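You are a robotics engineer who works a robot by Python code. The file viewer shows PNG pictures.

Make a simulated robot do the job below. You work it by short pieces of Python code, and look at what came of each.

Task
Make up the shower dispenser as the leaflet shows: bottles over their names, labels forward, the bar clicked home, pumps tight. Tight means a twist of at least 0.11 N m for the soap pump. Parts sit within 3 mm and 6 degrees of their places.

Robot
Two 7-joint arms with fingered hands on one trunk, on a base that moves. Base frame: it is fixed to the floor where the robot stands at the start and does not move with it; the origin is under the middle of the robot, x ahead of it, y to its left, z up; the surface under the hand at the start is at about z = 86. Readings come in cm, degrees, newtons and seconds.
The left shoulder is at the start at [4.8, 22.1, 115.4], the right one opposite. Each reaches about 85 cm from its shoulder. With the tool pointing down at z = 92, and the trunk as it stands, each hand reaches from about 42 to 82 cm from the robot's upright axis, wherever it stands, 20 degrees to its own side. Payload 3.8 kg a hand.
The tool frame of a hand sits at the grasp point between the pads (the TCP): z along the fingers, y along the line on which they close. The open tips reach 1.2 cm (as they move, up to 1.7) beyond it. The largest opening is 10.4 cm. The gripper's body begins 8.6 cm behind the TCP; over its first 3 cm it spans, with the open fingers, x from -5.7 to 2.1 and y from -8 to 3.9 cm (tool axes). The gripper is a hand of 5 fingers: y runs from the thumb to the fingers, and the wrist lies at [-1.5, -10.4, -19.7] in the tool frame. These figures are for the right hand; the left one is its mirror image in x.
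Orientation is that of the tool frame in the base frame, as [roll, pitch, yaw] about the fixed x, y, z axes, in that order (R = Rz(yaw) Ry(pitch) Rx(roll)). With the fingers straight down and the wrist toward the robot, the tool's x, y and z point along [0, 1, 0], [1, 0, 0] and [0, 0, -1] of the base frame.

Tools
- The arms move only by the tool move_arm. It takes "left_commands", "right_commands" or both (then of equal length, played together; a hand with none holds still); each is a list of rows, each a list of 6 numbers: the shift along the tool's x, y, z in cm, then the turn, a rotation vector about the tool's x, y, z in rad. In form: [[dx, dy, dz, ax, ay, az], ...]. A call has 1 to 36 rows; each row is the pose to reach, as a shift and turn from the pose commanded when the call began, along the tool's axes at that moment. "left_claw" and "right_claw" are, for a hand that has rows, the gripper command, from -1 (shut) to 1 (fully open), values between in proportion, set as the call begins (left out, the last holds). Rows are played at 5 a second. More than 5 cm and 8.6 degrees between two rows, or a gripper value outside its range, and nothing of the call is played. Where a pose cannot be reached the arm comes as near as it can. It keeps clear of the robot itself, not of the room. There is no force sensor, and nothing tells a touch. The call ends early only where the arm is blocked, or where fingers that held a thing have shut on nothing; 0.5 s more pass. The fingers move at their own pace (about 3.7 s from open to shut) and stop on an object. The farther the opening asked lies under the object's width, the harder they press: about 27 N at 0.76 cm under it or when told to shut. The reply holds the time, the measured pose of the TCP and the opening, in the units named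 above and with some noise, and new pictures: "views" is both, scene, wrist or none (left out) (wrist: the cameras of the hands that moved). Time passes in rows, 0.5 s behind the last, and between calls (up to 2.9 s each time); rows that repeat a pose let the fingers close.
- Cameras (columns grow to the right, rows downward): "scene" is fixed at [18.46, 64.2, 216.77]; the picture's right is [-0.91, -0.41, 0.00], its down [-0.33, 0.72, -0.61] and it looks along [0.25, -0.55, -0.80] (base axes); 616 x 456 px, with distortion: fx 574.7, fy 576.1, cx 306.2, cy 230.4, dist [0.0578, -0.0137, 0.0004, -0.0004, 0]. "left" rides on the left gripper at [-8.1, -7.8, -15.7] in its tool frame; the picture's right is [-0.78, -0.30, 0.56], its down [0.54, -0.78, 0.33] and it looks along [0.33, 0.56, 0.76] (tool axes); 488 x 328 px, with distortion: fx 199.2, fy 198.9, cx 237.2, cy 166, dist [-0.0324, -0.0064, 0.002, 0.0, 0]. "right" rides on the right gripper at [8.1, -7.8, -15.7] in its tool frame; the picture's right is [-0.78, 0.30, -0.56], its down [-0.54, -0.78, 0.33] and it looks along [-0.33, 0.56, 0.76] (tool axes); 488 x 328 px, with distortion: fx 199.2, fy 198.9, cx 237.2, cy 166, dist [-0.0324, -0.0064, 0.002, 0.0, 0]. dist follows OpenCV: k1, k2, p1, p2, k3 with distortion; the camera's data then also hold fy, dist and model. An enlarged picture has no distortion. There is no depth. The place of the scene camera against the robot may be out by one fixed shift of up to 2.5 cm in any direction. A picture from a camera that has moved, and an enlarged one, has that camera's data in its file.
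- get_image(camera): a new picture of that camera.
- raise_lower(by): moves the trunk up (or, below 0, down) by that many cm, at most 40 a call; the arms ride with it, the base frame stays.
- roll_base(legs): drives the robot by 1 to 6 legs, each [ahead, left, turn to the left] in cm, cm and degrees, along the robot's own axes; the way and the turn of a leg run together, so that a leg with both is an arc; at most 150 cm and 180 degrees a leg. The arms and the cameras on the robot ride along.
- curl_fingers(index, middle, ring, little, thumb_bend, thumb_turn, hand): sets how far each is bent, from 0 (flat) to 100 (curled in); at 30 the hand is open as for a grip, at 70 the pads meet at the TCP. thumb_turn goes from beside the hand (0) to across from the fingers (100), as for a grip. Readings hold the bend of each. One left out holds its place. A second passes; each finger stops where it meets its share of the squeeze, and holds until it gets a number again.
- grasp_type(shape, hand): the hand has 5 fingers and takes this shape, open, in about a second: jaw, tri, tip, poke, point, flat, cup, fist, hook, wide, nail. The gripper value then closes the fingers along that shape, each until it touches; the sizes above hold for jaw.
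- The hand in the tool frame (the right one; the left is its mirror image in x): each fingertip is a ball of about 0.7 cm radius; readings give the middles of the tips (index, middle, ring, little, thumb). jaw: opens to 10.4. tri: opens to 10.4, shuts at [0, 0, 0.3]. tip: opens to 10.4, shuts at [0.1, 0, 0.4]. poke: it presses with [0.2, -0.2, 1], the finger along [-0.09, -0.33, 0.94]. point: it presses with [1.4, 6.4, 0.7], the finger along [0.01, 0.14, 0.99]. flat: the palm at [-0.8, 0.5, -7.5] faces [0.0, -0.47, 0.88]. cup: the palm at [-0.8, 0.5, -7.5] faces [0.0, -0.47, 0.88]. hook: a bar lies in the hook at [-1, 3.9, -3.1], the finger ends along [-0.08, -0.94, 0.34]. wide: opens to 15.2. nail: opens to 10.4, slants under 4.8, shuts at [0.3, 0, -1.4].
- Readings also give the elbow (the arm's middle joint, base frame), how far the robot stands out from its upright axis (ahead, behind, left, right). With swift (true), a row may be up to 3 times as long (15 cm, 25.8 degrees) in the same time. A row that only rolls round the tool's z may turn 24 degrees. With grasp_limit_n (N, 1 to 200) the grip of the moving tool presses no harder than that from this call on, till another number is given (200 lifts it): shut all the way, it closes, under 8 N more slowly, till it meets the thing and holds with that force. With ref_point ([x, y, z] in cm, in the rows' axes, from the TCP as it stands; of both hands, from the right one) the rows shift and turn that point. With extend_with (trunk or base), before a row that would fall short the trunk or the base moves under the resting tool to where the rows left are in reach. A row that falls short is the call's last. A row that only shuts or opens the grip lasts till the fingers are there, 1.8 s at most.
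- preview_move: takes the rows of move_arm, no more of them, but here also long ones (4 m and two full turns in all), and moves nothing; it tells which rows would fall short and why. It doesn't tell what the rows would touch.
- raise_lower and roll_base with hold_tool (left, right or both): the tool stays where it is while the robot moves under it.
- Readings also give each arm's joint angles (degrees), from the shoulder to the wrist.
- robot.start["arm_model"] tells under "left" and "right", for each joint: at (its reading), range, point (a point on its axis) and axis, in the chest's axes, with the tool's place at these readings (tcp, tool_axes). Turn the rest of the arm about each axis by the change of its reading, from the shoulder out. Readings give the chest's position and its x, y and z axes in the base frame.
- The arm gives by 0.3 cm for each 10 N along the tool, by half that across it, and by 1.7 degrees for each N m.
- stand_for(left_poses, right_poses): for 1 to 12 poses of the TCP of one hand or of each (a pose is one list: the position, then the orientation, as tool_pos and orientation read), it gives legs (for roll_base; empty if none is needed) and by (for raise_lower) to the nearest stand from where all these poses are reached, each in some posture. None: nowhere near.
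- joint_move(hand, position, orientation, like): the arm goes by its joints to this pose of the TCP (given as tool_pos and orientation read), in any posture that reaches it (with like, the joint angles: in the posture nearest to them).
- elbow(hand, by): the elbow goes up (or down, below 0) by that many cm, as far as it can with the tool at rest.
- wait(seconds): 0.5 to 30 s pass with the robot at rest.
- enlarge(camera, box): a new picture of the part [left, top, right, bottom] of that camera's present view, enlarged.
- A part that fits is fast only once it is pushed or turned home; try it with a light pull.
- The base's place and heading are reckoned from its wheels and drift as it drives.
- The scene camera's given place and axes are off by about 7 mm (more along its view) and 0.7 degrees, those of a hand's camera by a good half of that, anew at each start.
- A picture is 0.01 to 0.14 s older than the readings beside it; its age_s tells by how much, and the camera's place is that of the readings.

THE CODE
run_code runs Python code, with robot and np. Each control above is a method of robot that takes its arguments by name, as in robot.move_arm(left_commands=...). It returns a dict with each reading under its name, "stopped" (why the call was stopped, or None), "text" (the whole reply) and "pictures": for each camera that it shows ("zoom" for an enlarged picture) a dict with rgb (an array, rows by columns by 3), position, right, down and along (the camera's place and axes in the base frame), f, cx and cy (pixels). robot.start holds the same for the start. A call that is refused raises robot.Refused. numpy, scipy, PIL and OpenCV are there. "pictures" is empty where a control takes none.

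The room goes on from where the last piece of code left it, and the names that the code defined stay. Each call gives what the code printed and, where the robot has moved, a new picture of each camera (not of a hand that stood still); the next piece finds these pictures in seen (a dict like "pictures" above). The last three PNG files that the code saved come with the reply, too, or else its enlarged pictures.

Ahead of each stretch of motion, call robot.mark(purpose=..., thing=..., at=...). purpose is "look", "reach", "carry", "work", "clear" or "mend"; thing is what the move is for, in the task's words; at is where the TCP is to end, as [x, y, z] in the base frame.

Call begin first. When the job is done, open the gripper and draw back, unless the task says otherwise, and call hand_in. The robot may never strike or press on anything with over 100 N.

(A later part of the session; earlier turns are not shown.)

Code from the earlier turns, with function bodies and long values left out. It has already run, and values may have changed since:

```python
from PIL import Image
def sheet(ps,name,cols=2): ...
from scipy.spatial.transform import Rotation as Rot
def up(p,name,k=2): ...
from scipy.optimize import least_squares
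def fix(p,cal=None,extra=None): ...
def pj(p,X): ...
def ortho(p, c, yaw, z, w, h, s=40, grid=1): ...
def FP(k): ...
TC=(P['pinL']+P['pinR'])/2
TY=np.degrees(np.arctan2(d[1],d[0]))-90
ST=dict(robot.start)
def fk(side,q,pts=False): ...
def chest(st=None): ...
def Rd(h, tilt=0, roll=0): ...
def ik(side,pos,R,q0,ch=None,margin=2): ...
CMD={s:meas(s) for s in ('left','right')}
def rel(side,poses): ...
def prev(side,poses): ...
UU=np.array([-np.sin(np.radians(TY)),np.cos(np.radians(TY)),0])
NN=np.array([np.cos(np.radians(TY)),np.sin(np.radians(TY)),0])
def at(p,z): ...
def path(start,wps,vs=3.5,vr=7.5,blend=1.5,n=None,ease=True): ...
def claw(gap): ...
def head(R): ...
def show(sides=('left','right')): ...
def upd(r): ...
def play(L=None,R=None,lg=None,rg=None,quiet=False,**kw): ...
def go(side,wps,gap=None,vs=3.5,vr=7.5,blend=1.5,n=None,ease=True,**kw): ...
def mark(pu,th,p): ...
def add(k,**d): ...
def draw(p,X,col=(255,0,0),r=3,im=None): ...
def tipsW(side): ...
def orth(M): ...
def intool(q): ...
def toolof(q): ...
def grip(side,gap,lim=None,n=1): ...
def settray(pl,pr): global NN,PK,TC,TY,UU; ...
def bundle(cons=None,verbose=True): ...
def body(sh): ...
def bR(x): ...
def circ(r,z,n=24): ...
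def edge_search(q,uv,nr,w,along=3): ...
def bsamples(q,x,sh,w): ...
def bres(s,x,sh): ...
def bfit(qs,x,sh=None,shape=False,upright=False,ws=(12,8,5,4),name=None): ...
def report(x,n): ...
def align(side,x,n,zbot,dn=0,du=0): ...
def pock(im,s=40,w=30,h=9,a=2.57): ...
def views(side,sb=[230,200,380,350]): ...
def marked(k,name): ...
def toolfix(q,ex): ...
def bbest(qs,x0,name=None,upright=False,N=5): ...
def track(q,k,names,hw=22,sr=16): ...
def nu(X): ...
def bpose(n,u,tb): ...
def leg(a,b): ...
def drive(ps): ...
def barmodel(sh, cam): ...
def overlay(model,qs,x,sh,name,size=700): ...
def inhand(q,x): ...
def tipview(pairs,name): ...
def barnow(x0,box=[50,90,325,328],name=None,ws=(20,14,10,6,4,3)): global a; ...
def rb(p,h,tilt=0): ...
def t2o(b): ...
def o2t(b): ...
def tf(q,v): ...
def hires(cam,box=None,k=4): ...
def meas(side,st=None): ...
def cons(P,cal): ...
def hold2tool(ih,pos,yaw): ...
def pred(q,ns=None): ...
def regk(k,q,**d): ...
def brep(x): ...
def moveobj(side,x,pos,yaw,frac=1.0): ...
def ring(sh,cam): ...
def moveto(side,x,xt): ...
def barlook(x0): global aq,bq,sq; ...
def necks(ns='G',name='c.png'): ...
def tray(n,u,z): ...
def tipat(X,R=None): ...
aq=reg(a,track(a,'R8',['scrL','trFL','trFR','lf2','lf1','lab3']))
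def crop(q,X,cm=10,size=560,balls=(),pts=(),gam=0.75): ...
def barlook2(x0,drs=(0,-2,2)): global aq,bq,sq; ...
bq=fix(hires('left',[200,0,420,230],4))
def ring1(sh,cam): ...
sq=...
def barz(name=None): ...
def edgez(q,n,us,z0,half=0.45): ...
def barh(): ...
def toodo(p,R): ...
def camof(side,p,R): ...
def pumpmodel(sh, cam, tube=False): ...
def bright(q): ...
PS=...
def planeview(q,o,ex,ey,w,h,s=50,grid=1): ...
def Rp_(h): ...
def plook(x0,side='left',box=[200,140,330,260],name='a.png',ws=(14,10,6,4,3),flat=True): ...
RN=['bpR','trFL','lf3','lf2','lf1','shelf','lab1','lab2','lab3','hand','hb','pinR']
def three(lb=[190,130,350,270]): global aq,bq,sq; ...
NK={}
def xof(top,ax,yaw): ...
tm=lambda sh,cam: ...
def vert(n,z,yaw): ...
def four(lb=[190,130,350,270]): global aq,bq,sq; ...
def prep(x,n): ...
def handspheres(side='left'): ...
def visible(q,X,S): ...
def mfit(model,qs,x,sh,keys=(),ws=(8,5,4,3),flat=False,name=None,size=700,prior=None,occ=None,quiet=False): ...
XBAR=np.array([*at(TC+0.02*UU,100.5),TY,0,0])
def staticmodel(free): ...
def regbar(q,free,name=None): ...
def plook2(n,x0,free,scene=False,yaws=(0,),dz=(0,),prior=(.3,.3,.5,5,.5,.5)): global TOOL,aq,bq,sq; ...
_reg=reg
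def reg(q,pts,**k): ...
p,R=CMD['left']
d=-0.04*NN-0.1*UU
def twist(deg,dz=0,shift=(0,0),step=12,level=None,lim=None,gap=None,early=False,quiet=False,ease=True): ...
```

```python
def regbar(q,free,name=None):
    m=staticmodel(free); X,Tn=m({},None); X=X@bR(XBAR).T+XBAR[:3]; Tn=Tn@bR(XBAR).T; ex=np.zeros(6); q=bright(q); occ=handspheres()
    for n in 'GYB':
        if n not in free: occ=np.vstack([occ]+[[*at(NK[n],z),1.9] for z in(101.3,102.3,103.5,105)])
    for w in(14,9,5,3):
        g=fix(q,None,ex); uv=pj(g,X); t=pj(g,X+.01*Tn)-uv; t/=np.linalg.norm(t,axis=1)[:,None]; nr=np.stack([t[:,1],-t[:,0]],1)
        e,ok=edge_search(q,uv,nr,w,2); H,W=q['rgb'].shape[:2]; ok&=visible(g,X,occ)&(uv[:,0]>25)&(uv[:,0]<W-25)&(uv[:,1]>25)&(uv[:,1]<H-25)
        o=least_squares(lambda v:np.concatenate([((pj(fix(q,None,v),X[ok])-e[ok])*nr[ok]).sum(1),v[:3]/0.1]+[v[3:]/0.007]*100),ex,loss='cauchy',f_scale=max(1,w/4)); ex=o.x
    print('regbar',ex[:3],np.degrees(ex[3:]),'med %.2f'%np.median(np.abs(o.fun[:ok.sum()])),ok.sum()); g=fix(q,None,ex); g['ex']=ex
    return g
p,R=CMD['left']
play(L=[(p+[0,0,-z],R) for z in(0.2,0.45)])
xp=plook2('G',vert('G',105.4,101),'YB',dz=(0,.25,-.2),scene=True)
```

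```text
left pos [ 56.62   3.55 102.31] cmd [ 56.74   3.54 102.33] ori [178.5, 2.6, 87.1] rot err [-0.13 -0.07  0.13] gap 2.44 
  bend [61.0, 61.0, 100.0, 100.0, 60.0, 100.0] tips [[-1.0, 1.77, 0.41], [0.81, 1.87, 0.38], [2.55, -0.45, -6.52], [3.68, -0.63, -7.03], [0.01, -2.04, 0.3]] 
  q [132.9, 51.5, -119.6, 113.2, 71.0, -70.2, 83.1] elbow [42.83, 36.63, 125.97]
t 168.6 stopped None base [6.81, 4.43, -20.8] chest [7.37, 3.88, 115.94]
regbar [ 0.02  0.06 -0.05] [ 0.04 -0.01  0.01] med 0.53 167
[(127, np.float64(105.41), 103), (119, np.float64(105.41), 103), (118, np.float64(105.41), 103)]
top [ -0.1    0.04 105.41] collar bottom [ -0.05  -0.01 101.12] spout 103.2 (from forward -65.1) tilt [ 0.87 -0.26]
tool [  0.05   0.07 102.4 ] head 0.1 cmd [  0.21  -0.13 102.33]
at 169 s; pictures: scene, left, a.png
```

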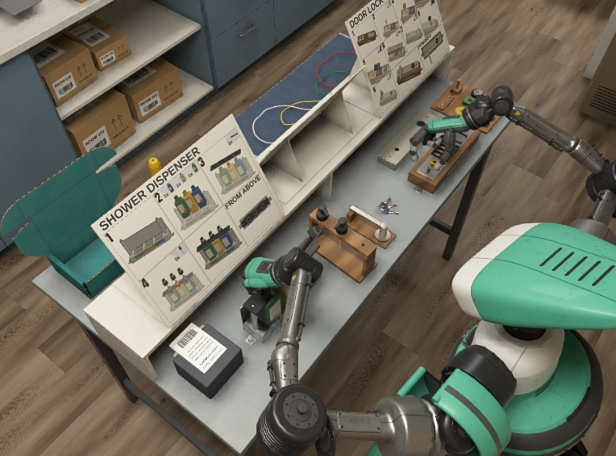

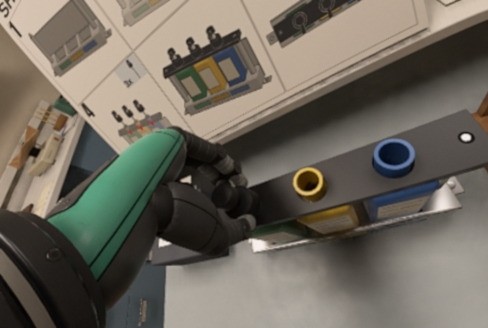

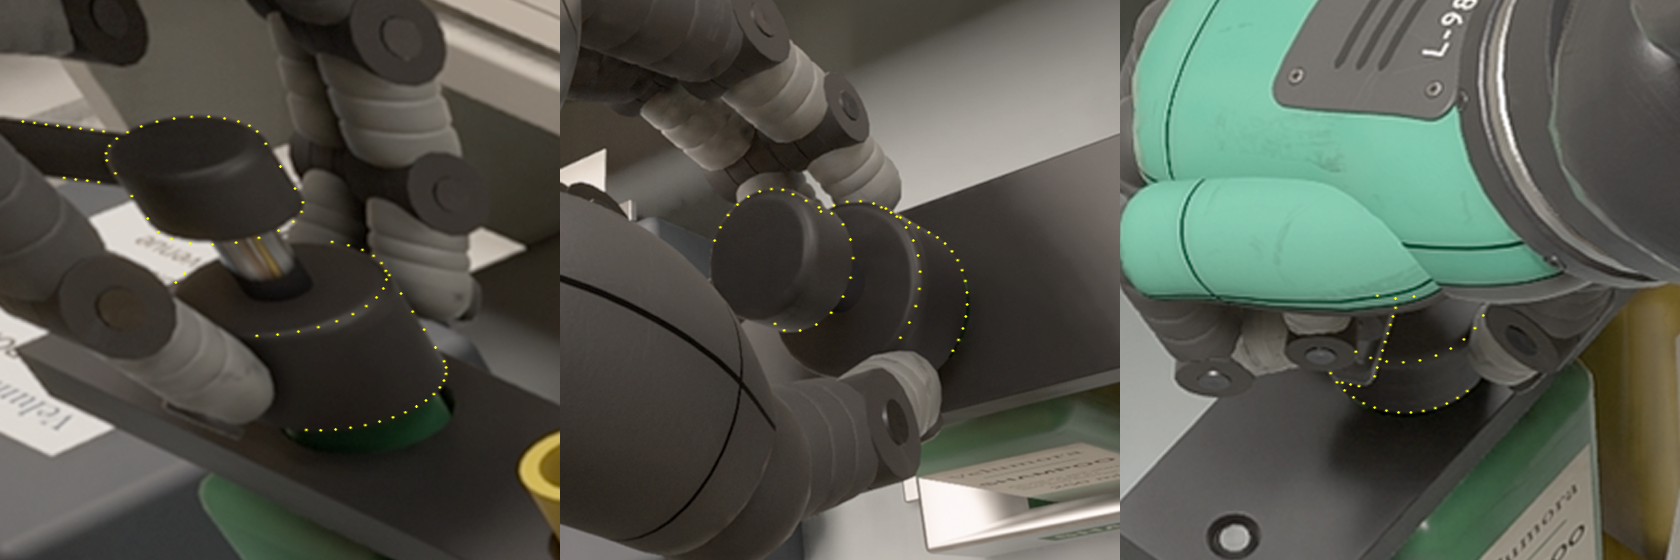

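```python
p,R=CMD['left']
play(L=[(p+[0,0,-z],R) for z in(0.2,0.35)])
xp=plook2('G',vert('G',105.2,103),'YB',dz=(0,.2,-.15),scene=True)
```

```text
left pos [ 56.63   3.55 102.31] cmd [ 56.74   3.54 101.98] ori [178.3, 2.7, 87.1] rot err [-0.23 -0.27  0.14] gap 2.45 
  bend [61.0, 62.0, 100.0, 100.0, 60.0, 100.0] tips [[-0.76, 1.86, 0.46], [0.82, 1.79, 0.26], [2.55, -0.45, -6.52], [3.68, -0.63, -7.03], [0.01, -2.04, 0.3]] 
  q [132.7, 51.4, -119.5, 113.2, 70.6, -70.1, 83.4] elbow [42.83, 37.03, 125.7]
t 169.2 stopped None base [6.81, 4.43, -20.8] chest [7.43, 3.83, 115.84]
regbar [ 0.04  0.09 -0.02] [ 0.05 -0.01  0.01] med 0.54 169
[(141, np.float64(105.39), 103), (136, np.float64(105.39), 103), (131, np.float64(105.39), 103)]
top [  0.02  -0.   105.39] collar bottom [  0.    -0.08 101.1 ] spout 103.3 (from forward -64.9) tilt [0.86 0.68]
tool [  0.1    0.04 102.34] head 0.1 cmd [  0.21  -0.13 101.98]
at 169 s; pictures: scene, a.png
```

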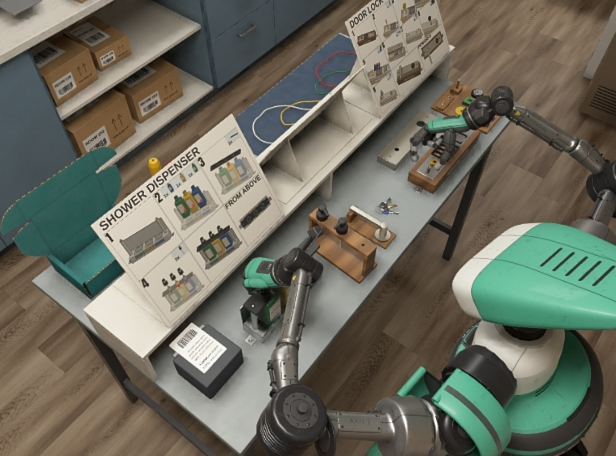

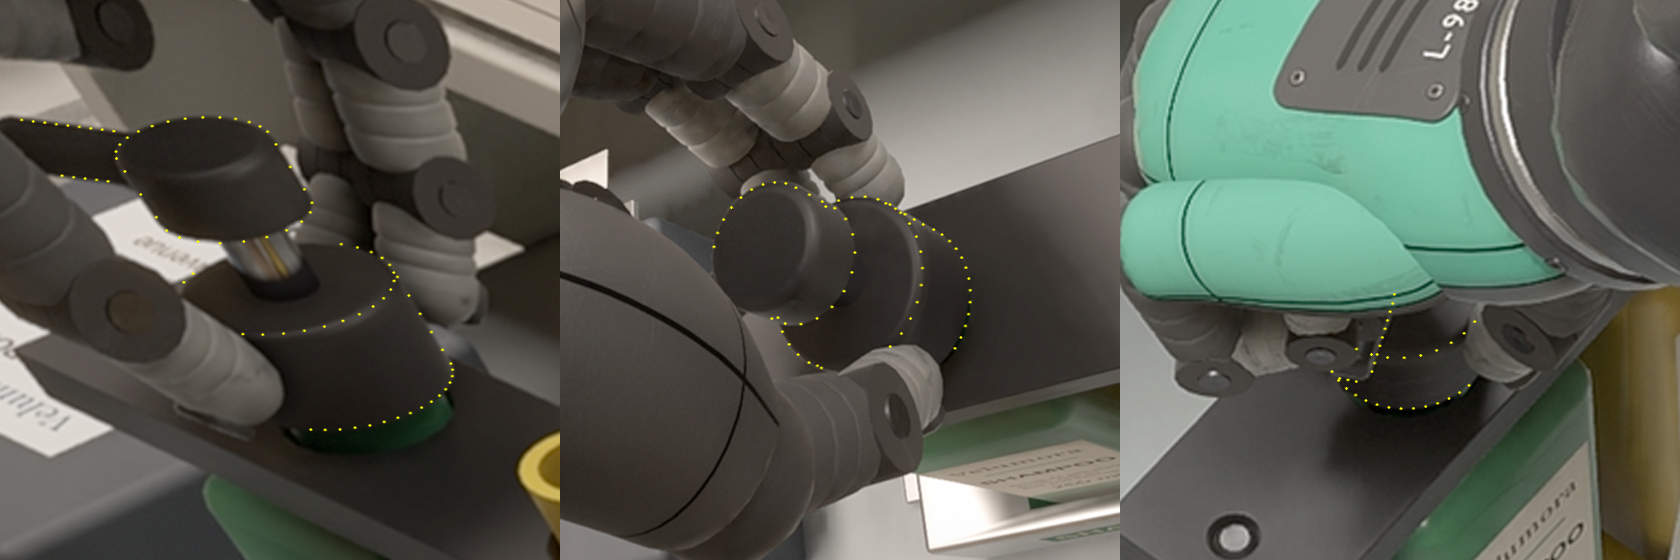

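```python
twist(-132,dz=0.03,shift=(-0.1,0.05),step=11)
xp=plook2('G',vert('G',105.25,-29),'YB',dz=(0,.15),yaws=(0,25,50,90),scene=True)
```

```text
left pos [ 56.55   3.62 102.33] cmd [ 56.65   3.61 102.01] ori [178.6, 2.4, -44.8] rot err [-0.02 -0.07  0.22] gap 2.31 
  bend [61.0, 62.0, 100.0, 100.0, 61.0, 100.0] tips [[-0.76, 1.86, 0.46], [0.92, 1.76, 0.45], [2.55, -0.45, -6.52], [3.68, -0.63, -7.03], [0.01, -2.04, 0.3]] 
  q [108.0, 37.8, -97.3, 59.4, 136.0, -96.1, -88.7] elbow [47.48, 29.17, 119.53]
t 172.1 stopped None base [6.81, 4.43, -20.8] chest [7.48, 3.83, 115.79]
regbar [ 0.13 -0.22  0.22] [-0.01 -0.01 -0.02] med 0.90 62
[(103, np.float64(105.46), -29), (103, np.float64(105.46), -29), (102, np.float64(105.46), 56), (99, np.float64(105.44), 56), (98, np.float64(105.46), 18), (97, np.float64(105.46), -3)]
top [ -0.21   0.02 105.46] collar bottom [ -0.21   0.04 101.18] spout -28.6 (from forward 163.2) tilt [0.12 0.27]
tool [ -0.26  -0.19 102.15] head -131.8 cmd [  0.11  -0.08 102.01]
at 172 s; pictures: scene, left, a.png
```

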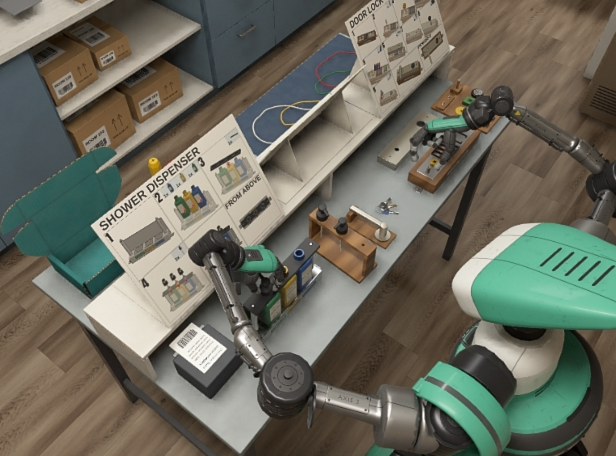

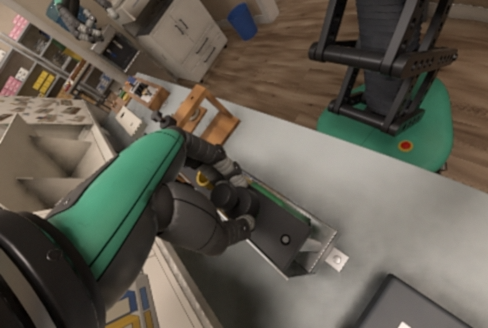

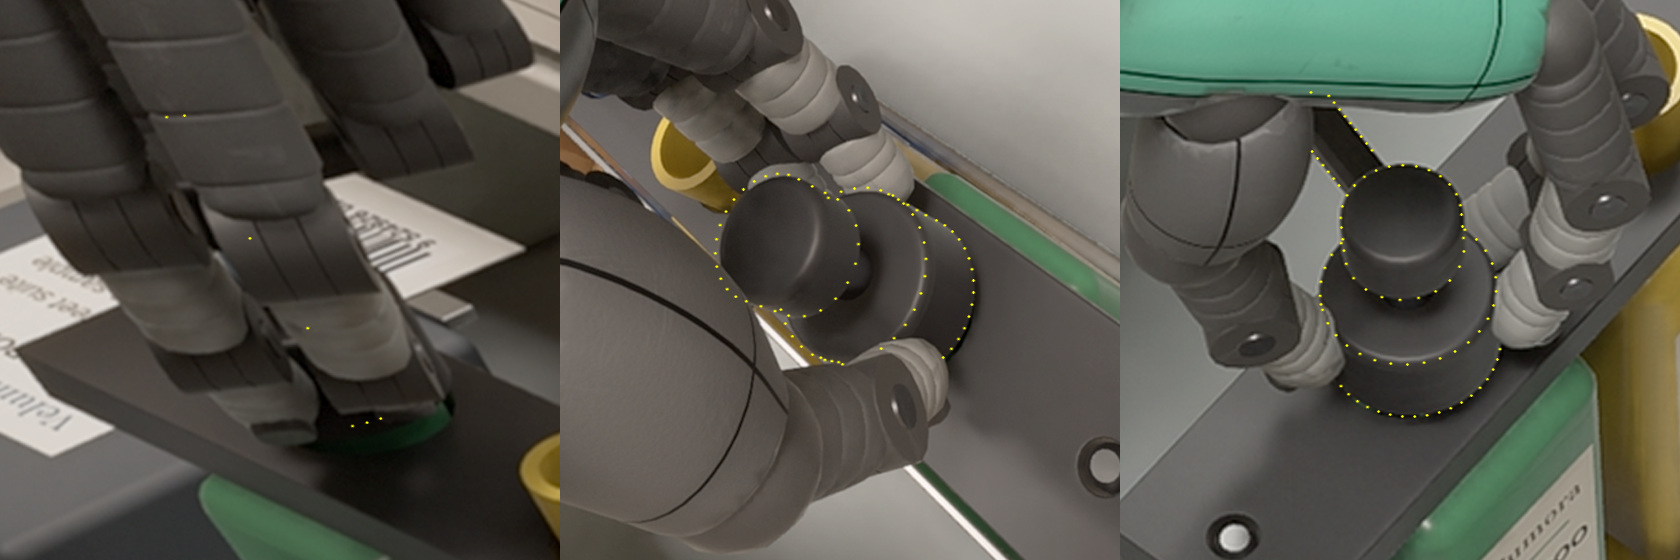

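```python
def rewind(n,h,z,off=(0.12,-0.12),lift=4.4,gap=4.4):
    p,R=CMD['left']; z0=meas('left')[0][2]; tgt=at(NK[n],z)+off[0]*NN+off[1]*UU; h0=head(R); d=(h-h0)%360; top=z+lift
    dR=Rot.from_matrix(R.T@Rp_(h0)).as_rotvec()
    zs=[(p[2]+z0)/2,z0,z0]+[z0+(top-z0)*k for k in(.25,.65,.95)]; fr=[0,0,0,0,.0,.03]; lv=[0,0,0,.3,.7,1]
    m=int(np.ceil(d*0.94/17)); zs+=[top]*m; fr+=list(np.linspace(.03,.97,m+1)[1:]); lv+=[1]*m
    zs+=[z+lift*k for k in(.85,.45,.12,0)]; fr+=[1,1,1,1]; lv+=[1]*4
    ps=[(at(p+(tgt-p)*l,zz),Rot.from_euler('z',d*f,degrees=True).as_matrix()@R@Rot.from_rotvec(dR*l).as_matrix()) for zz,f,l in zip(zs,fr,lv)]
    return play(L=ps,lg=gap)
rewind('G',48,102.2)
xp=plook2('G',vert('G',105.25,-29),'YB',dz=(0,.15),scene=False,prior=(.05,.05,.5,5,.1,.1))
```

```text
Traceback (most recent call last):
  File "code80", line 10, in <module>
    rewind('G',48,102.2)
    ~~~~~~^^^^^^^^^^^^^^
  File "code80", line 9, in rewind
    return play(L=ps,lg=gap)
  File "code9", line 40, in play
    r=upd(robot.move_arm(**a)); sides=[]
          ~~~~~~~~~~~~~~^^^^^
Refused: row 7 steps farther than a row can; nothing moved
at 172 s; pictures: scene
```

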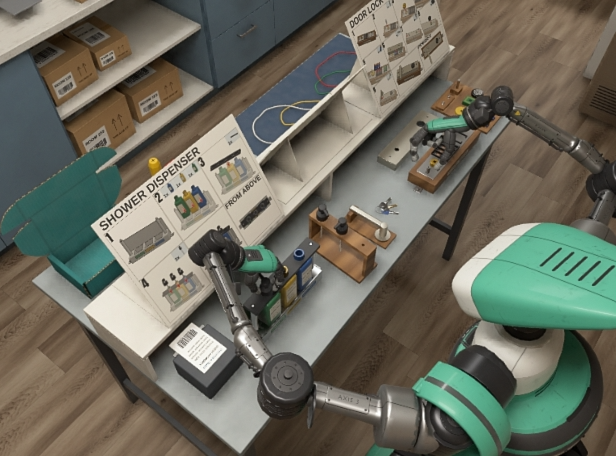

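```python
def rewind(n,h,z,off=(0.12,-0.12),lift=4.4,gap=4.4):
    p,R=CMD['left']; z0=meas('left')[0][2]; tgt=at(NK[n],z)+off[0]*NN+off[1]*UU; h0=head(R); d=(h-h0)%360; top=z+lift
    dR=Rot.from_matrix(R.T@Rd(h0)).as_rotvec()
    zs=[(p[2]+z0)/2,z0,z0+0.1]+[z0+(top-z0)*k for k in(.3,.7,1)]; fr=[0,0,0,0,.0,.03]; lv=[0,0,0,.3,.7,1]
    m=int(np.ceil(d*0.94/16)); zs+=[top]*m; fr+=list(np.linspace(.03,.97,m+1)[1:]); lv+=[1]*m
    zs+=[z+lift*k for k in(.85,.45,.12,0)]; fr+=[1,1,1,1]; lv+=[1]*4
    ps=[(at(p+(tgt-p)*l,zz),Rot.from_euler('z',d*f,degrees=True).as_matrix()@R@Rot.from_rotvec(dR*l).as_matrix()) for zz,f,l in zip(zs,fr,lv)]
    return play(L=ps,lg=gap)
rewind('G',46,102.2)
xp=plook2('G',vert('G',105.25,-29),'YB',dz=(0,.15),scene=False,prior=(.05,.05,.5,5,.1,.1))
```

```text
left pos [ 56.56   3.64 102.18] cmd [ 56.65   3.57 102.2 ] ori [-180.0, 0.2, 133.0] rot err [-0.14 -0.14 -0.03] gap 4.42 
  bend [53.0, 53.0, 95.0, 96.0, 53.0, 100.0] tips [[-0.84, 2.97, 0.4], [0.91, 2.95, 0.42], [2.46, -0.71, -5.51], [3.61, -0.86, -6.22], [0.05, -2.98, 0.33]] 
  q [133.3, 30.5, -123.9, 97.2, 86.8, -92.6, 121.0] elbow [44.4, 27.26, 129.54]
t 176.7 stopped None base [6.81, 4.43, -20.8] chest [7.46, 3.9, 115.9]
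regbar [-0.04  0.02  0.11] [-0.03 -0.03 -0.03] med 0.53 135
[(98, np.float64(105.25), -29), (97, np.float64(105.25), -29)]
top [ -0.    -0.02 105.25] collar bottom [ -0.    -0.02 100.97] spout -29.2 (from forward 162.6) tilt [-0. -0.]
tool [ -0.05   0.07 102.09] head 46.0 cmd [  0.12  -0.12 102.2 ]
at 177 s; pictures: scene, left, a.png
```

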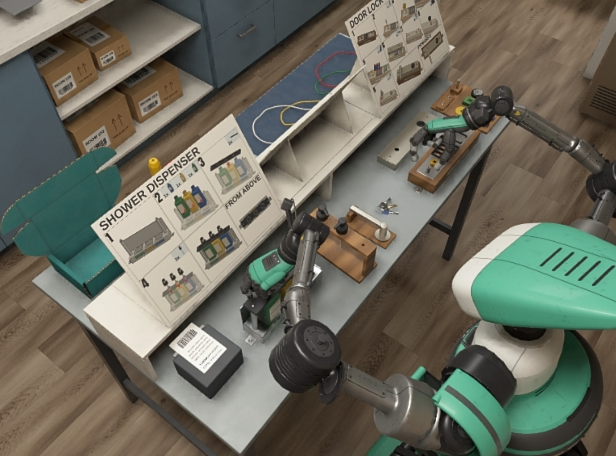

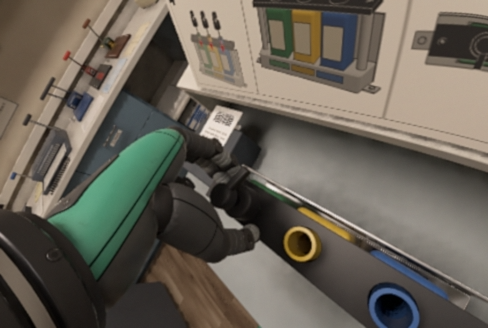

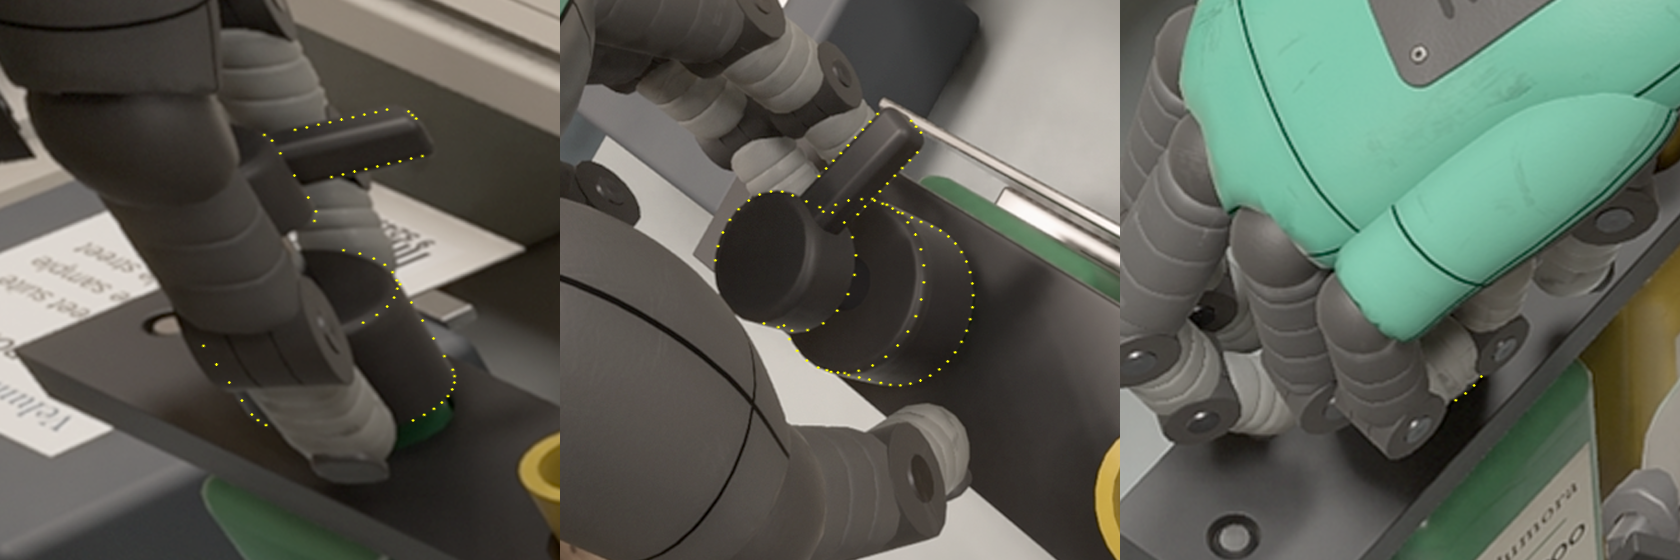

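```python
def quick(n,z,yaw,yaws=(0,15,30,45),name='a.png'):
    # pump against the hand, from the left camera only
    b=hires('left',[195,145,290,240],6); q=bright(fix(b)); p,R=toolof(b); occ=handspheres(); out=[]
    for y in yaws: out.append(mfit(pumpmodel,[q],[*at(p,z),yaw+y,0,0],PS,ws=(20,14,9,5,4),prior=np.array([.2,.2,.03,8,.1,.1]),occ=occ,quiet=True))
    out.sort(key=lambda o:-o[1]['inl']); x=out[0][0]
    print([(o[1]['inl'],round(o[0][3])) for o in out],'spout %.1f from forward %.1f, to hand %.1f, hand %.1f'%(x[3],(x[3]-TY)%360-180,(x[3]-head(R)+180)%360-180,head(R)),'in hand',R.T@(x[:3]-p))
    X=pumpmodel(PS,bR(x).T@(q['position']-x[:3]))[0]@bR(x).T+x[:3]
    if name: Image.fromarray(crop(q,at(p,z-2),9,600,pts=X[visible(q,X,occ)],gam=1)).save(name)
    return x[3],(x[3]-head(R)+180)%360-180
grip('left',0,12)
y,rel0=quick('G',105.25,-29,(0,))
for dgs in(-75,-45,-42):
    twist(dgs,dz=dgs/360*0.4-(0.1 if dgs==-75 else 0),step=13,quiet=True); print(ST['left_fingertips'],meas('left')[0])
    y,rl=quick('G',105.15,y+dgs)
    if rl-rel0>10: break
```

```text
left pos [ 56.6    3.54 102.02] cmd [ 56.65   3.57 102.2 ] ori [179.9, 0.2, 133.0] rot err [-0.07 -0.21 -0.03] gap 2.31 
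  bend [60.0, 62.0, 99.0, 100.0, 61.0, 100.0] tips [[-0.82, 1.89, 0.47], [0.92, 1.7, 0.31], [2.42, -0.71, -6.09], [3.65, -0.87, -6.66], [-0.05, -1.99, 0.27]] 
  q [133.3, 30.7, -123.9, 97.4, 86.7, -92.7, 121.1] elbow [44.4, 27.26, 129.54]
t 178.5 stopped None base [6.81, 4.43, -20.8] chest [7.47, 3.9, 115.9]
[(52, -29)] spout -29.4 from forward 162.4, to hand -75.3, hand 45.9 in hand [-0.25 -0.15 -3.25]
[[-0.85, 1.91, 0.39], [0.92, 1.7, 0.31], [2.49, -0.41, -6.64], [3.77, -0.63, -7.0], [-0.01, -1.9, 0.3]] [ 56.45   3.69 102.04]
[(49, -105), (38, -92), (34, -79), (30, -64)] spout -104.6 from forward 87.2, to hand -75.2, hand -29.3 in hand [-0.21 -0.06 -3.28]
[[-0.86, 1.88, 0.35], [0.92, 1.7, 0.31], [2.49, -0.41, -6.64], [3.77, -0.63, -7.0], [0.18, -2.02, 0.3]] [ 56.48   3.66 102.02]
[(51, -150), (43, -137), (39, -114), (39, -97)] spout -150.4 from forward 41.3, to hand -76.3, hand -74.2 in hand [-0.18 -0.06 -3.26]
[[-0.75, 1.8, 0.41], [0.92, 1.7, 0.31], [2.49, -0.41, -6.64], [3.77, -0.63, -7.0], [0.03, -2.03, 0.31]] [ 56.79   3.55 101.95]
[(54, -193), (45, -142), (44, -177), (43, -157)] spout -192.9 from forward -1.1, to hand -76.7, hand -116.2 in hand [-0.17 -0.11 -3.28]
at 183 s; pictures: scene, left, a.png
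```

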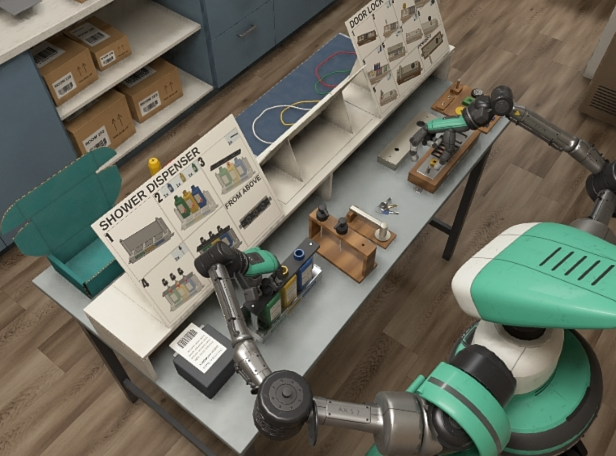

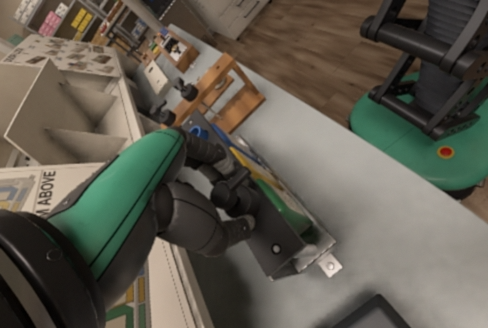

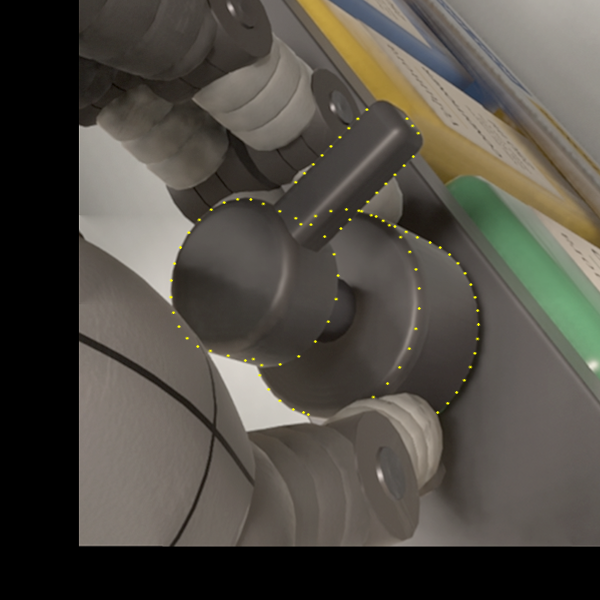

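```python
def sceneP(n,z,yaw,yaws=(0,),name='b.png'):
    q=bright(fix(hires('scene',[235,225,335,320],6))); occ=handspheres(); out=[]
    for y in yaws: out.append(mfit(pumpmodel,[q],[*at(NK[n],z),yaw+y,0,0],PS,ws=(10,6,4,3),prior=np.array([.003,.003,1,8,.01,.01]),occ=occ,quiet=True))
    out.sort(key=lambda o:-o[1]['inl']); x=out[0][0]; print('scene',[(o[1]['inl'],round(o[0][3])) for o in out],end=' '); prep(x,n)
    X=pumpmodel(PS,bR(x).T@(q['position']-x[:3]))[0]@bR(x).T+x[:3]
    if name: Image.fromarray(crop(q,at(NK[n],102),12,600,pts=X[visible(q,X,occ)],gam=1)).save(name)
    return x
sceneP('G',105.08,y)
twist(-30,dz=-0.03,step=10); y,rl=quick('G',105.1,y-30)
sceneP('G',105.05,y)
```

```text
scene [(73, -192)] top [ -0.2   -0.04 105.25] collar bottom [ -0.2   -0.04 100.96] spout -192.3 (from forward -0.5) tilt [ 0. -0.]
left pos [ 56.57   3.5  102.  ] cmd [ 56.65   3.57 101.89] ori [179.6, -0.4, -59.0] rot err [-0.56  0.11 -0.03] gap 2.4 
  bend [61.0, 63.0, 100.0, 100.0, 60.0, 100.0] tips [[-0.75, 1.8, 0.41], [0.92, 1.7, 0.31], [2.49, -0.41, -6.64], [3.77, -0.63, -7.0], [0.03, -2.03, 0.31]] 
  q [109.5, 33.5, -101.2, 55.2, 137.1, -101.6, -103.3] elbow [47.98, 27.01, 120.14]
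t 184.5 stopped None base [6.81, 4.43, -20.8] chest [7.56, 3.82, 115.94]
[(46, -221), (42, -208), (40, -186), (36, -181)] spout -221.4 from forward -29.6, to hand -75.2, hand -146.2 in hand [-0.21 -0.16 -3.34]
scene [(71, -222)] top [  0.05  -0.25 104.63] collar bottom [  0.05  -0.25 100.35] spout -221.6 (from forward -29.8) tilt [ 0. -0.]
at 184 s; pictures: scene, left, a.png, b.png
```

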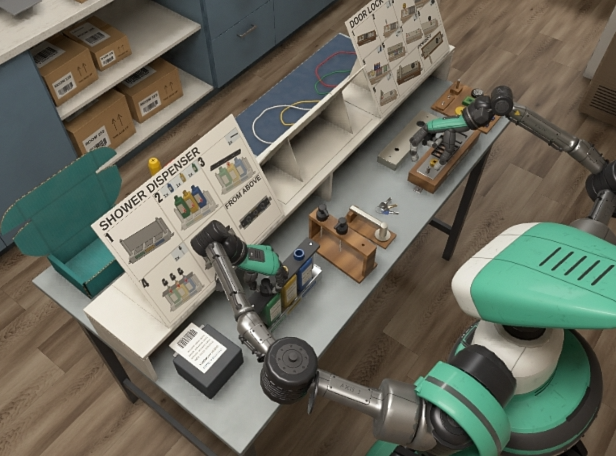

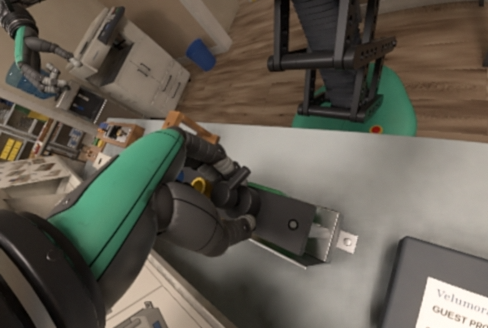

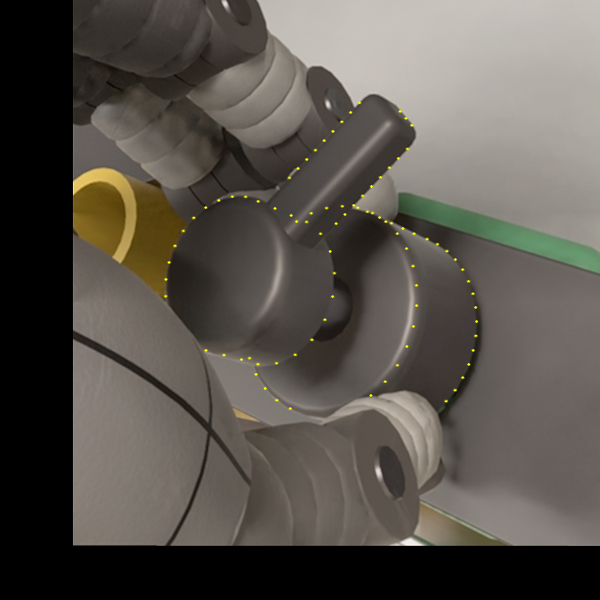

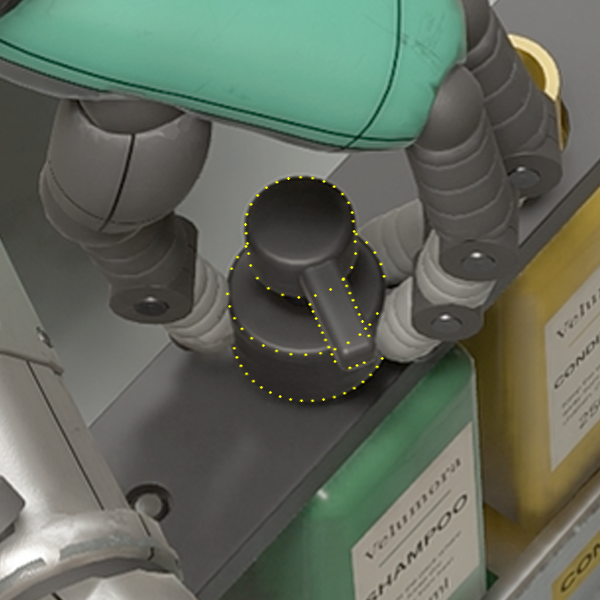

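```python
rewind('G',46,102.05)
xp=plook2('G',vert('G',105.05,138.4),'YB',dz=(0,.15),scene=False,prior=(.05,.05,.5,5,.1,.1))
```

```text
left pos [ 56.45   3.64 101.94] cmd [ 56.65   3.57 102.05] ori [179.9, -0.1, 132.9] rot err [ 0.14  0.   -0.13] gap 4.5 
  bend [53.0, 53.0, 95.0, 96.0, 52.0, 100.0] tips [[-0.9, 3.01, 0.36], [0.88, 2.85, 0.33], [2.53, -0.75, -5.53], [3.75, -0.79, -6.16], [-0.02, -2.9, 0.34]] 
  q [134.2, 30.1, -125.4, 97.6, 87.7, -91.7, 121.2] elbow [44.33, 27.27, 129.32]
t 190.3 stopped None base [6.81, 4.43, -20.8] chest [7.43, 3.94, 115.87]
regbar [-0.09  0.13  0.12] [-0.06 -0.03 -0.03] med 0.80 127
[(81, np.float64(105.06), 139), (76, np.float64(105.06), 139)]
top [ -0.04  -0.   105.06] collar bottom [ -0.03  -0.   100.78] spout 138.8 (from forward -29.4) tilt [0.02 0.  ]
tool [ -0.23   0.17 101.9 ] head 46.0 cmd [  0.12  -0.12 102.05]
at 190 s; pictures: scene, left, a.png
```

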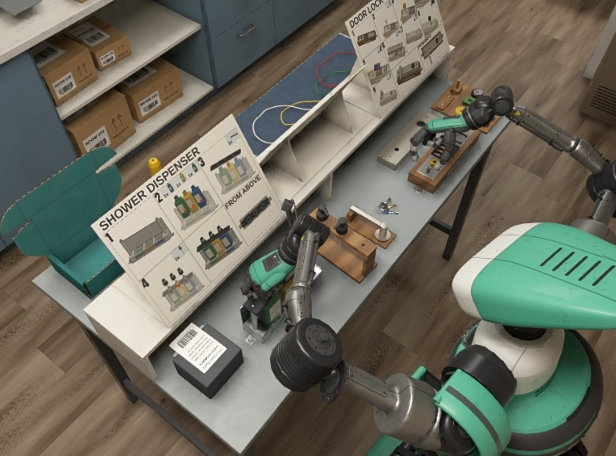

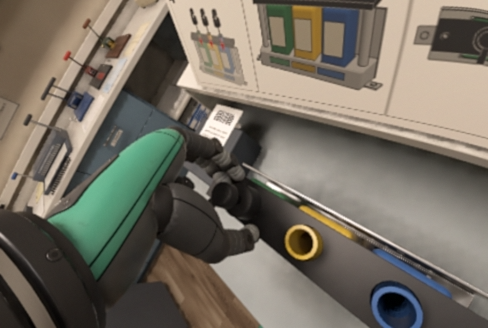

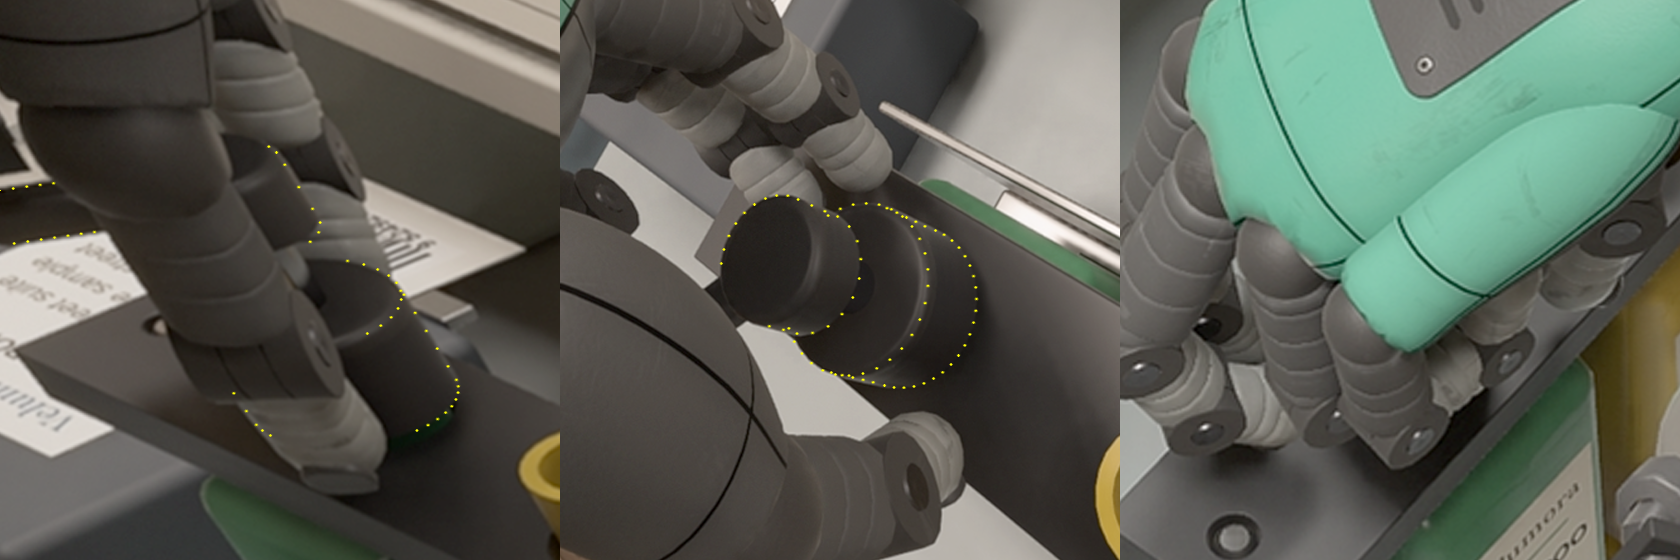

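```python
EXR=aq['ex'] if 'ex' in aq else None
def spout(n,z,yaw,yaws=(0,15,30,45),name='a.png'):
    a=hires('right',[0,0,250,250],4); ex=reg(a,track(a,'R9',RN))['ex']; aq=bright(fix(hires('right',[25,40,125,115],6),None,ex))
    sq=bright(fix(hires('scene',[235,225,335,320],6))); bq=bright(fix(hires('left',[195,145,290,240],6))); occ=handspheres(); res=[]; ims=[]
    def sm(sh,cam):
        X,T=pumpmodel(sh,cam); k=(np.hypot(X[:,0],X[:,1])>1.4)&(X[:,2]>-1); return X[k],T[k]
    for nm,q in(('right',aq),('left',bq),('scene',sq)):
        out=[]
        for y in yaws:
            x,sh=mfit(pumpmodel,[q],[*at(NK[n],z),yaw+y,0,0],PS,ws=(14,9,5,3) if nm=='left' else (8,5,3),prior=np.array([.1,.1,.03,8,.05,.05]),occ=occ,quiet=True)
            X,T=sm(PS,bR(x).T@(q['position']-x[:3])); X=X@bR(x).T+x[:3]; uv=pj(q,X); t=pj(q,X+.01*T@bR(x).T)-uv; t/=np.linalg.norm(t,axis=1)[:,None]; nr=np.stack([t[:,1],-t[:,0]],1)
            e,ok=edge_search(q,uv,nr,6,2); v=visible(q,X,occ); out.append((int((ok&v&(np.linalg.norm(e-uv,axis=1)<=(2 if nm=='left' else 1))).sum()),int(v.sum()),x))
        out.sort(key=lambda o:-o[0]); x=out[0][2]; res.append((out[0][0]/(out[0][1]+6),x[3])); print(nm,[(o[0],o[1],round(o[2][3],1)) for o in out[:2]],end=' | ')
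        X=pumpmodel(PS,bR(x).T@(q['position']-x[:3]))[0]@bR(x).T+x[:3]; ims.append(crop(q,at(NK[n],103.5),11,pts=X[visible(q,X,occ)],gam=1))
    y=max(res)[1]; h=head(meas('left')[1]); r=(y-h+180)%360-180
    print('\n => spout %.1f from forward %.1f to hand %.1f hand %.1f'%(y,(y-TY)%360-180,r,h)); sheet(ims,name,3); return y,r
p,R=CMD['left']; play(L=[(p+0.1*NN-0.05*UU+[0,0,0.05],R)]*7,lg=0,grasp_limit_n=12)
y=138.8; rel0=92.8
for i,dgs in enumerate((-55,-45,-45,-45)):
    twist(dgs,dz=dgs/360*0.37-(0.1 if i==0 else 0),shift=(-0.08,0.05) if i==0 else (0,0),step=13,quiet=True); print(ST['left_fingertips'],meas('left')[0])
    y,rl=spout('G',104.95,y+dgs)
    if rl-rel0>8: break
```

```text
left pos [ 56.71   3.46 102.05] cmd [ 56.74   3.5  102.1 ] ori [-180.0, -0.1, 132.9] rot err [ 0.07  0.07 -0.13] gap 2.35 
  bend [62.0, 62.0, 99.0, 100.0, 60.0, 100.0] tips [[-0.88, 1.84, 0.42], [0.93, 1.71, 0.38], [2.51, -0.67, -6.09], [3.62, -0.78, -6.67], [0.02, -2.13, 0.21]] 
  q [134.0, 29.9, -125.2, 97.0, 87.7, -91.7, 120.8] elbow [44.35, 27.11, 129.74]
t 192.2 stopped None base [6.81, 4.43, -20.8] chest [7.44, 3.95, 115.87]
[[-0.88, 1.84, 0.42], [0.9, 1.71, 0.26], [2.51, -0.46, -6.46], [3.74, -0.57, -6.99], [0.05, -1.98, 0.29]] [ 56.55   3.6  101.92]
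right [(21, 21, np.float64(88.7)), (21, 21, np.float64(88.7))] | left [(0, 0, np.float64(64.3)), (0, 0, np.float64(79.3))] | scene [(13, 13, np.float64(88.8)), (12, 13, np.float64(88.6))] | 
 => spout 88.7 from forward -79.5 to hand 97.6 hand -8.8
[[-0.88, 1.84, 0.42], [0.95, 1.73, 0.36], [2.51, -0.46, -6.46], [3.74, -0.57, -6.99], [0.05, -1.98, 0.29]] [ 56.6    3.59 101.89]
right [(11, 21, np.float64(42.2)), (5, 21, np.float64(59.2))] | left [(0, 0, np.float64(18.3)), (0, 0, np.float64(33.3))] | numpy/_core/fromnumeric.py:3860: RuntimeWarning: Mean of empty slice.
  return _methods._mean(a, axis=axis, dtype=dtype,
numpy/_core/_methods.py:144: RuntimeWarning: invalid value encountered in scalar divide
  ret = ret.dtype.type(ret / rcount)
scene [(0, 0, np.float64(43.7)), (0, 0, np.float64(58.7))] | 
 => spout 42.2 from forward -126.0 to hand 96.3 hand -54.1
[[-0.88, 1.84, 0.42], [0.95, 1.73, 0.36], [2.51, -0.46, -6.46], [3.74, -0.57, -6.99], [-0.06, -2.03, 0.32]] [ 56.65   3.49 101.92]
right [(5, 8, np.float64(1.2)), (3, 7, np.float64(16.5))] | left [(0, 0, np.float64(-17.4)), (0, 0, np.float64(-2.4))] | scene [(0, 0, np.float64(-2.8)), (0, 0, np.float64(12.2))] | 
 => spout 1.2 from forward -167.0 to hand 100.0 hand -98.8
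[[-0.88, 1.67, 0.35], [0.84, 1.68, 0.45], [2.51, -0.46, -6.46], [3.74, -0.57, -6.99], [0.1, -2.05, 0.4]] [ 56.55   3.52 101.81]
right [(3, 9, np.float64(-59.6)), (0, 0, np.float64(-27.2))] | left [(0, 1, np.float64(-64.4)), (0, 0, np.float64(-46.6))] | scene [(3, 11, np.float64(6.4)), (2, 21, np.float64(-44.2))] | 
 => spout -59.6 from forward 132.1 to hand 84.2 hand -143.8
at 198 s; pictures: scene, left, a.png
```

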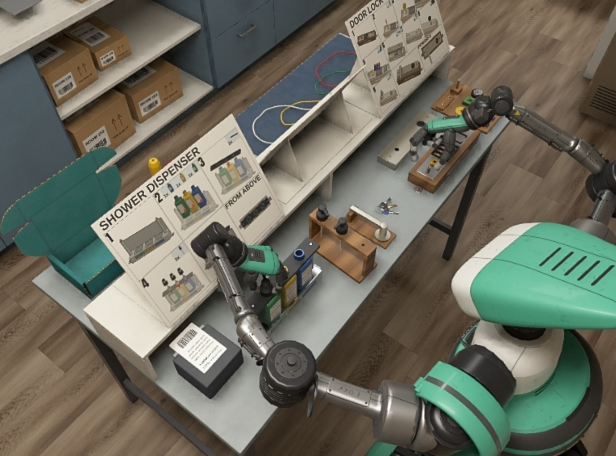

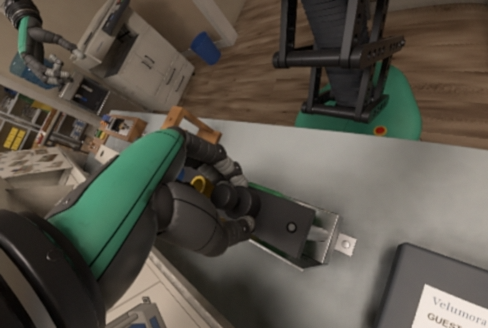

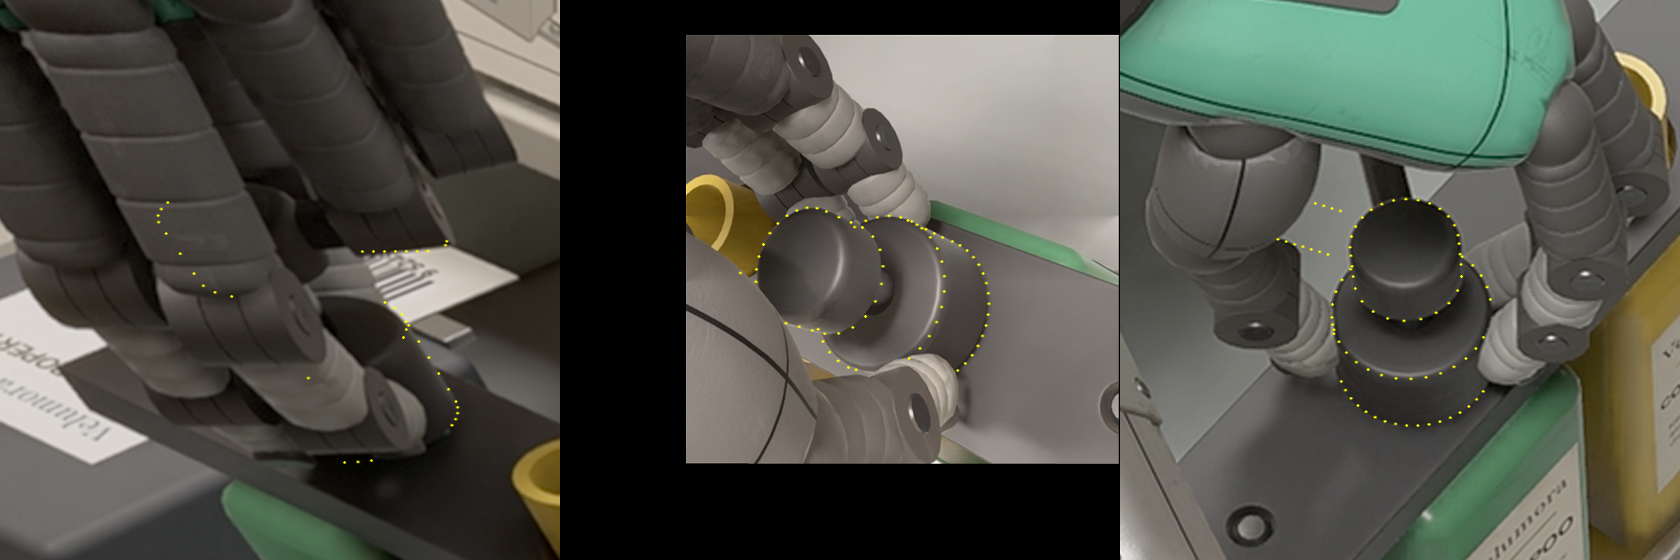

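```python
import warnings; warnings.filterwarnings('ignore')
rewind('G',46,102.05,off=(0.18,-0.16))
xp=plook2('G',vert('G',104.87,-52),'YB',dz=(0,.1),scene=False,prior=(.05,.05,.5,5,.1,.1))
```

```text
left pos [ 56.61   3.65 101.97] cmd [ 56.7    3.52 102.05] ori [179.8, 0.0, 132.9] rot err [ 0.14 -0.14 -0.13] gap 4.44 
  bend [53.0, 54.0, 95.0, 96.0, 53.0, 100.0] tips [[-0.96, 2.84, 0.33], [0.77, 2.94, 0.27], [2.52, -0.67, -5.51], [3.72, -0.8, -6.23], [0.02, -2.97, 0.24]] 
  q [135.3, 28.9, -127.2, 96.9, 88.8, -90.3, 121.0] elbow [44.03, 26.63, 130.39]
t 204.2 stopped None base [6.81, 4.43, -20.8] chest [7.32, 3.88, 115.85]
regbar [-0.05  0.25  0.07] [-0.04 -0.03 -0.03] med 0.54 127
[(83, np.float64(104.92), -49), (81, np.float64(104.92), -49)]
top [ -0.05  -0.03 104.92] collar bottom [ -0.05  -0.03 100.64] spout -49.1 (from forward 142.7) tilt [-0.01 -0.02]
tool [  0.01   0.09 101.89] head 46.0 cmd [  0.18  -0.16 102.05]
at 204 s; pictures: scene, left, a.png
```

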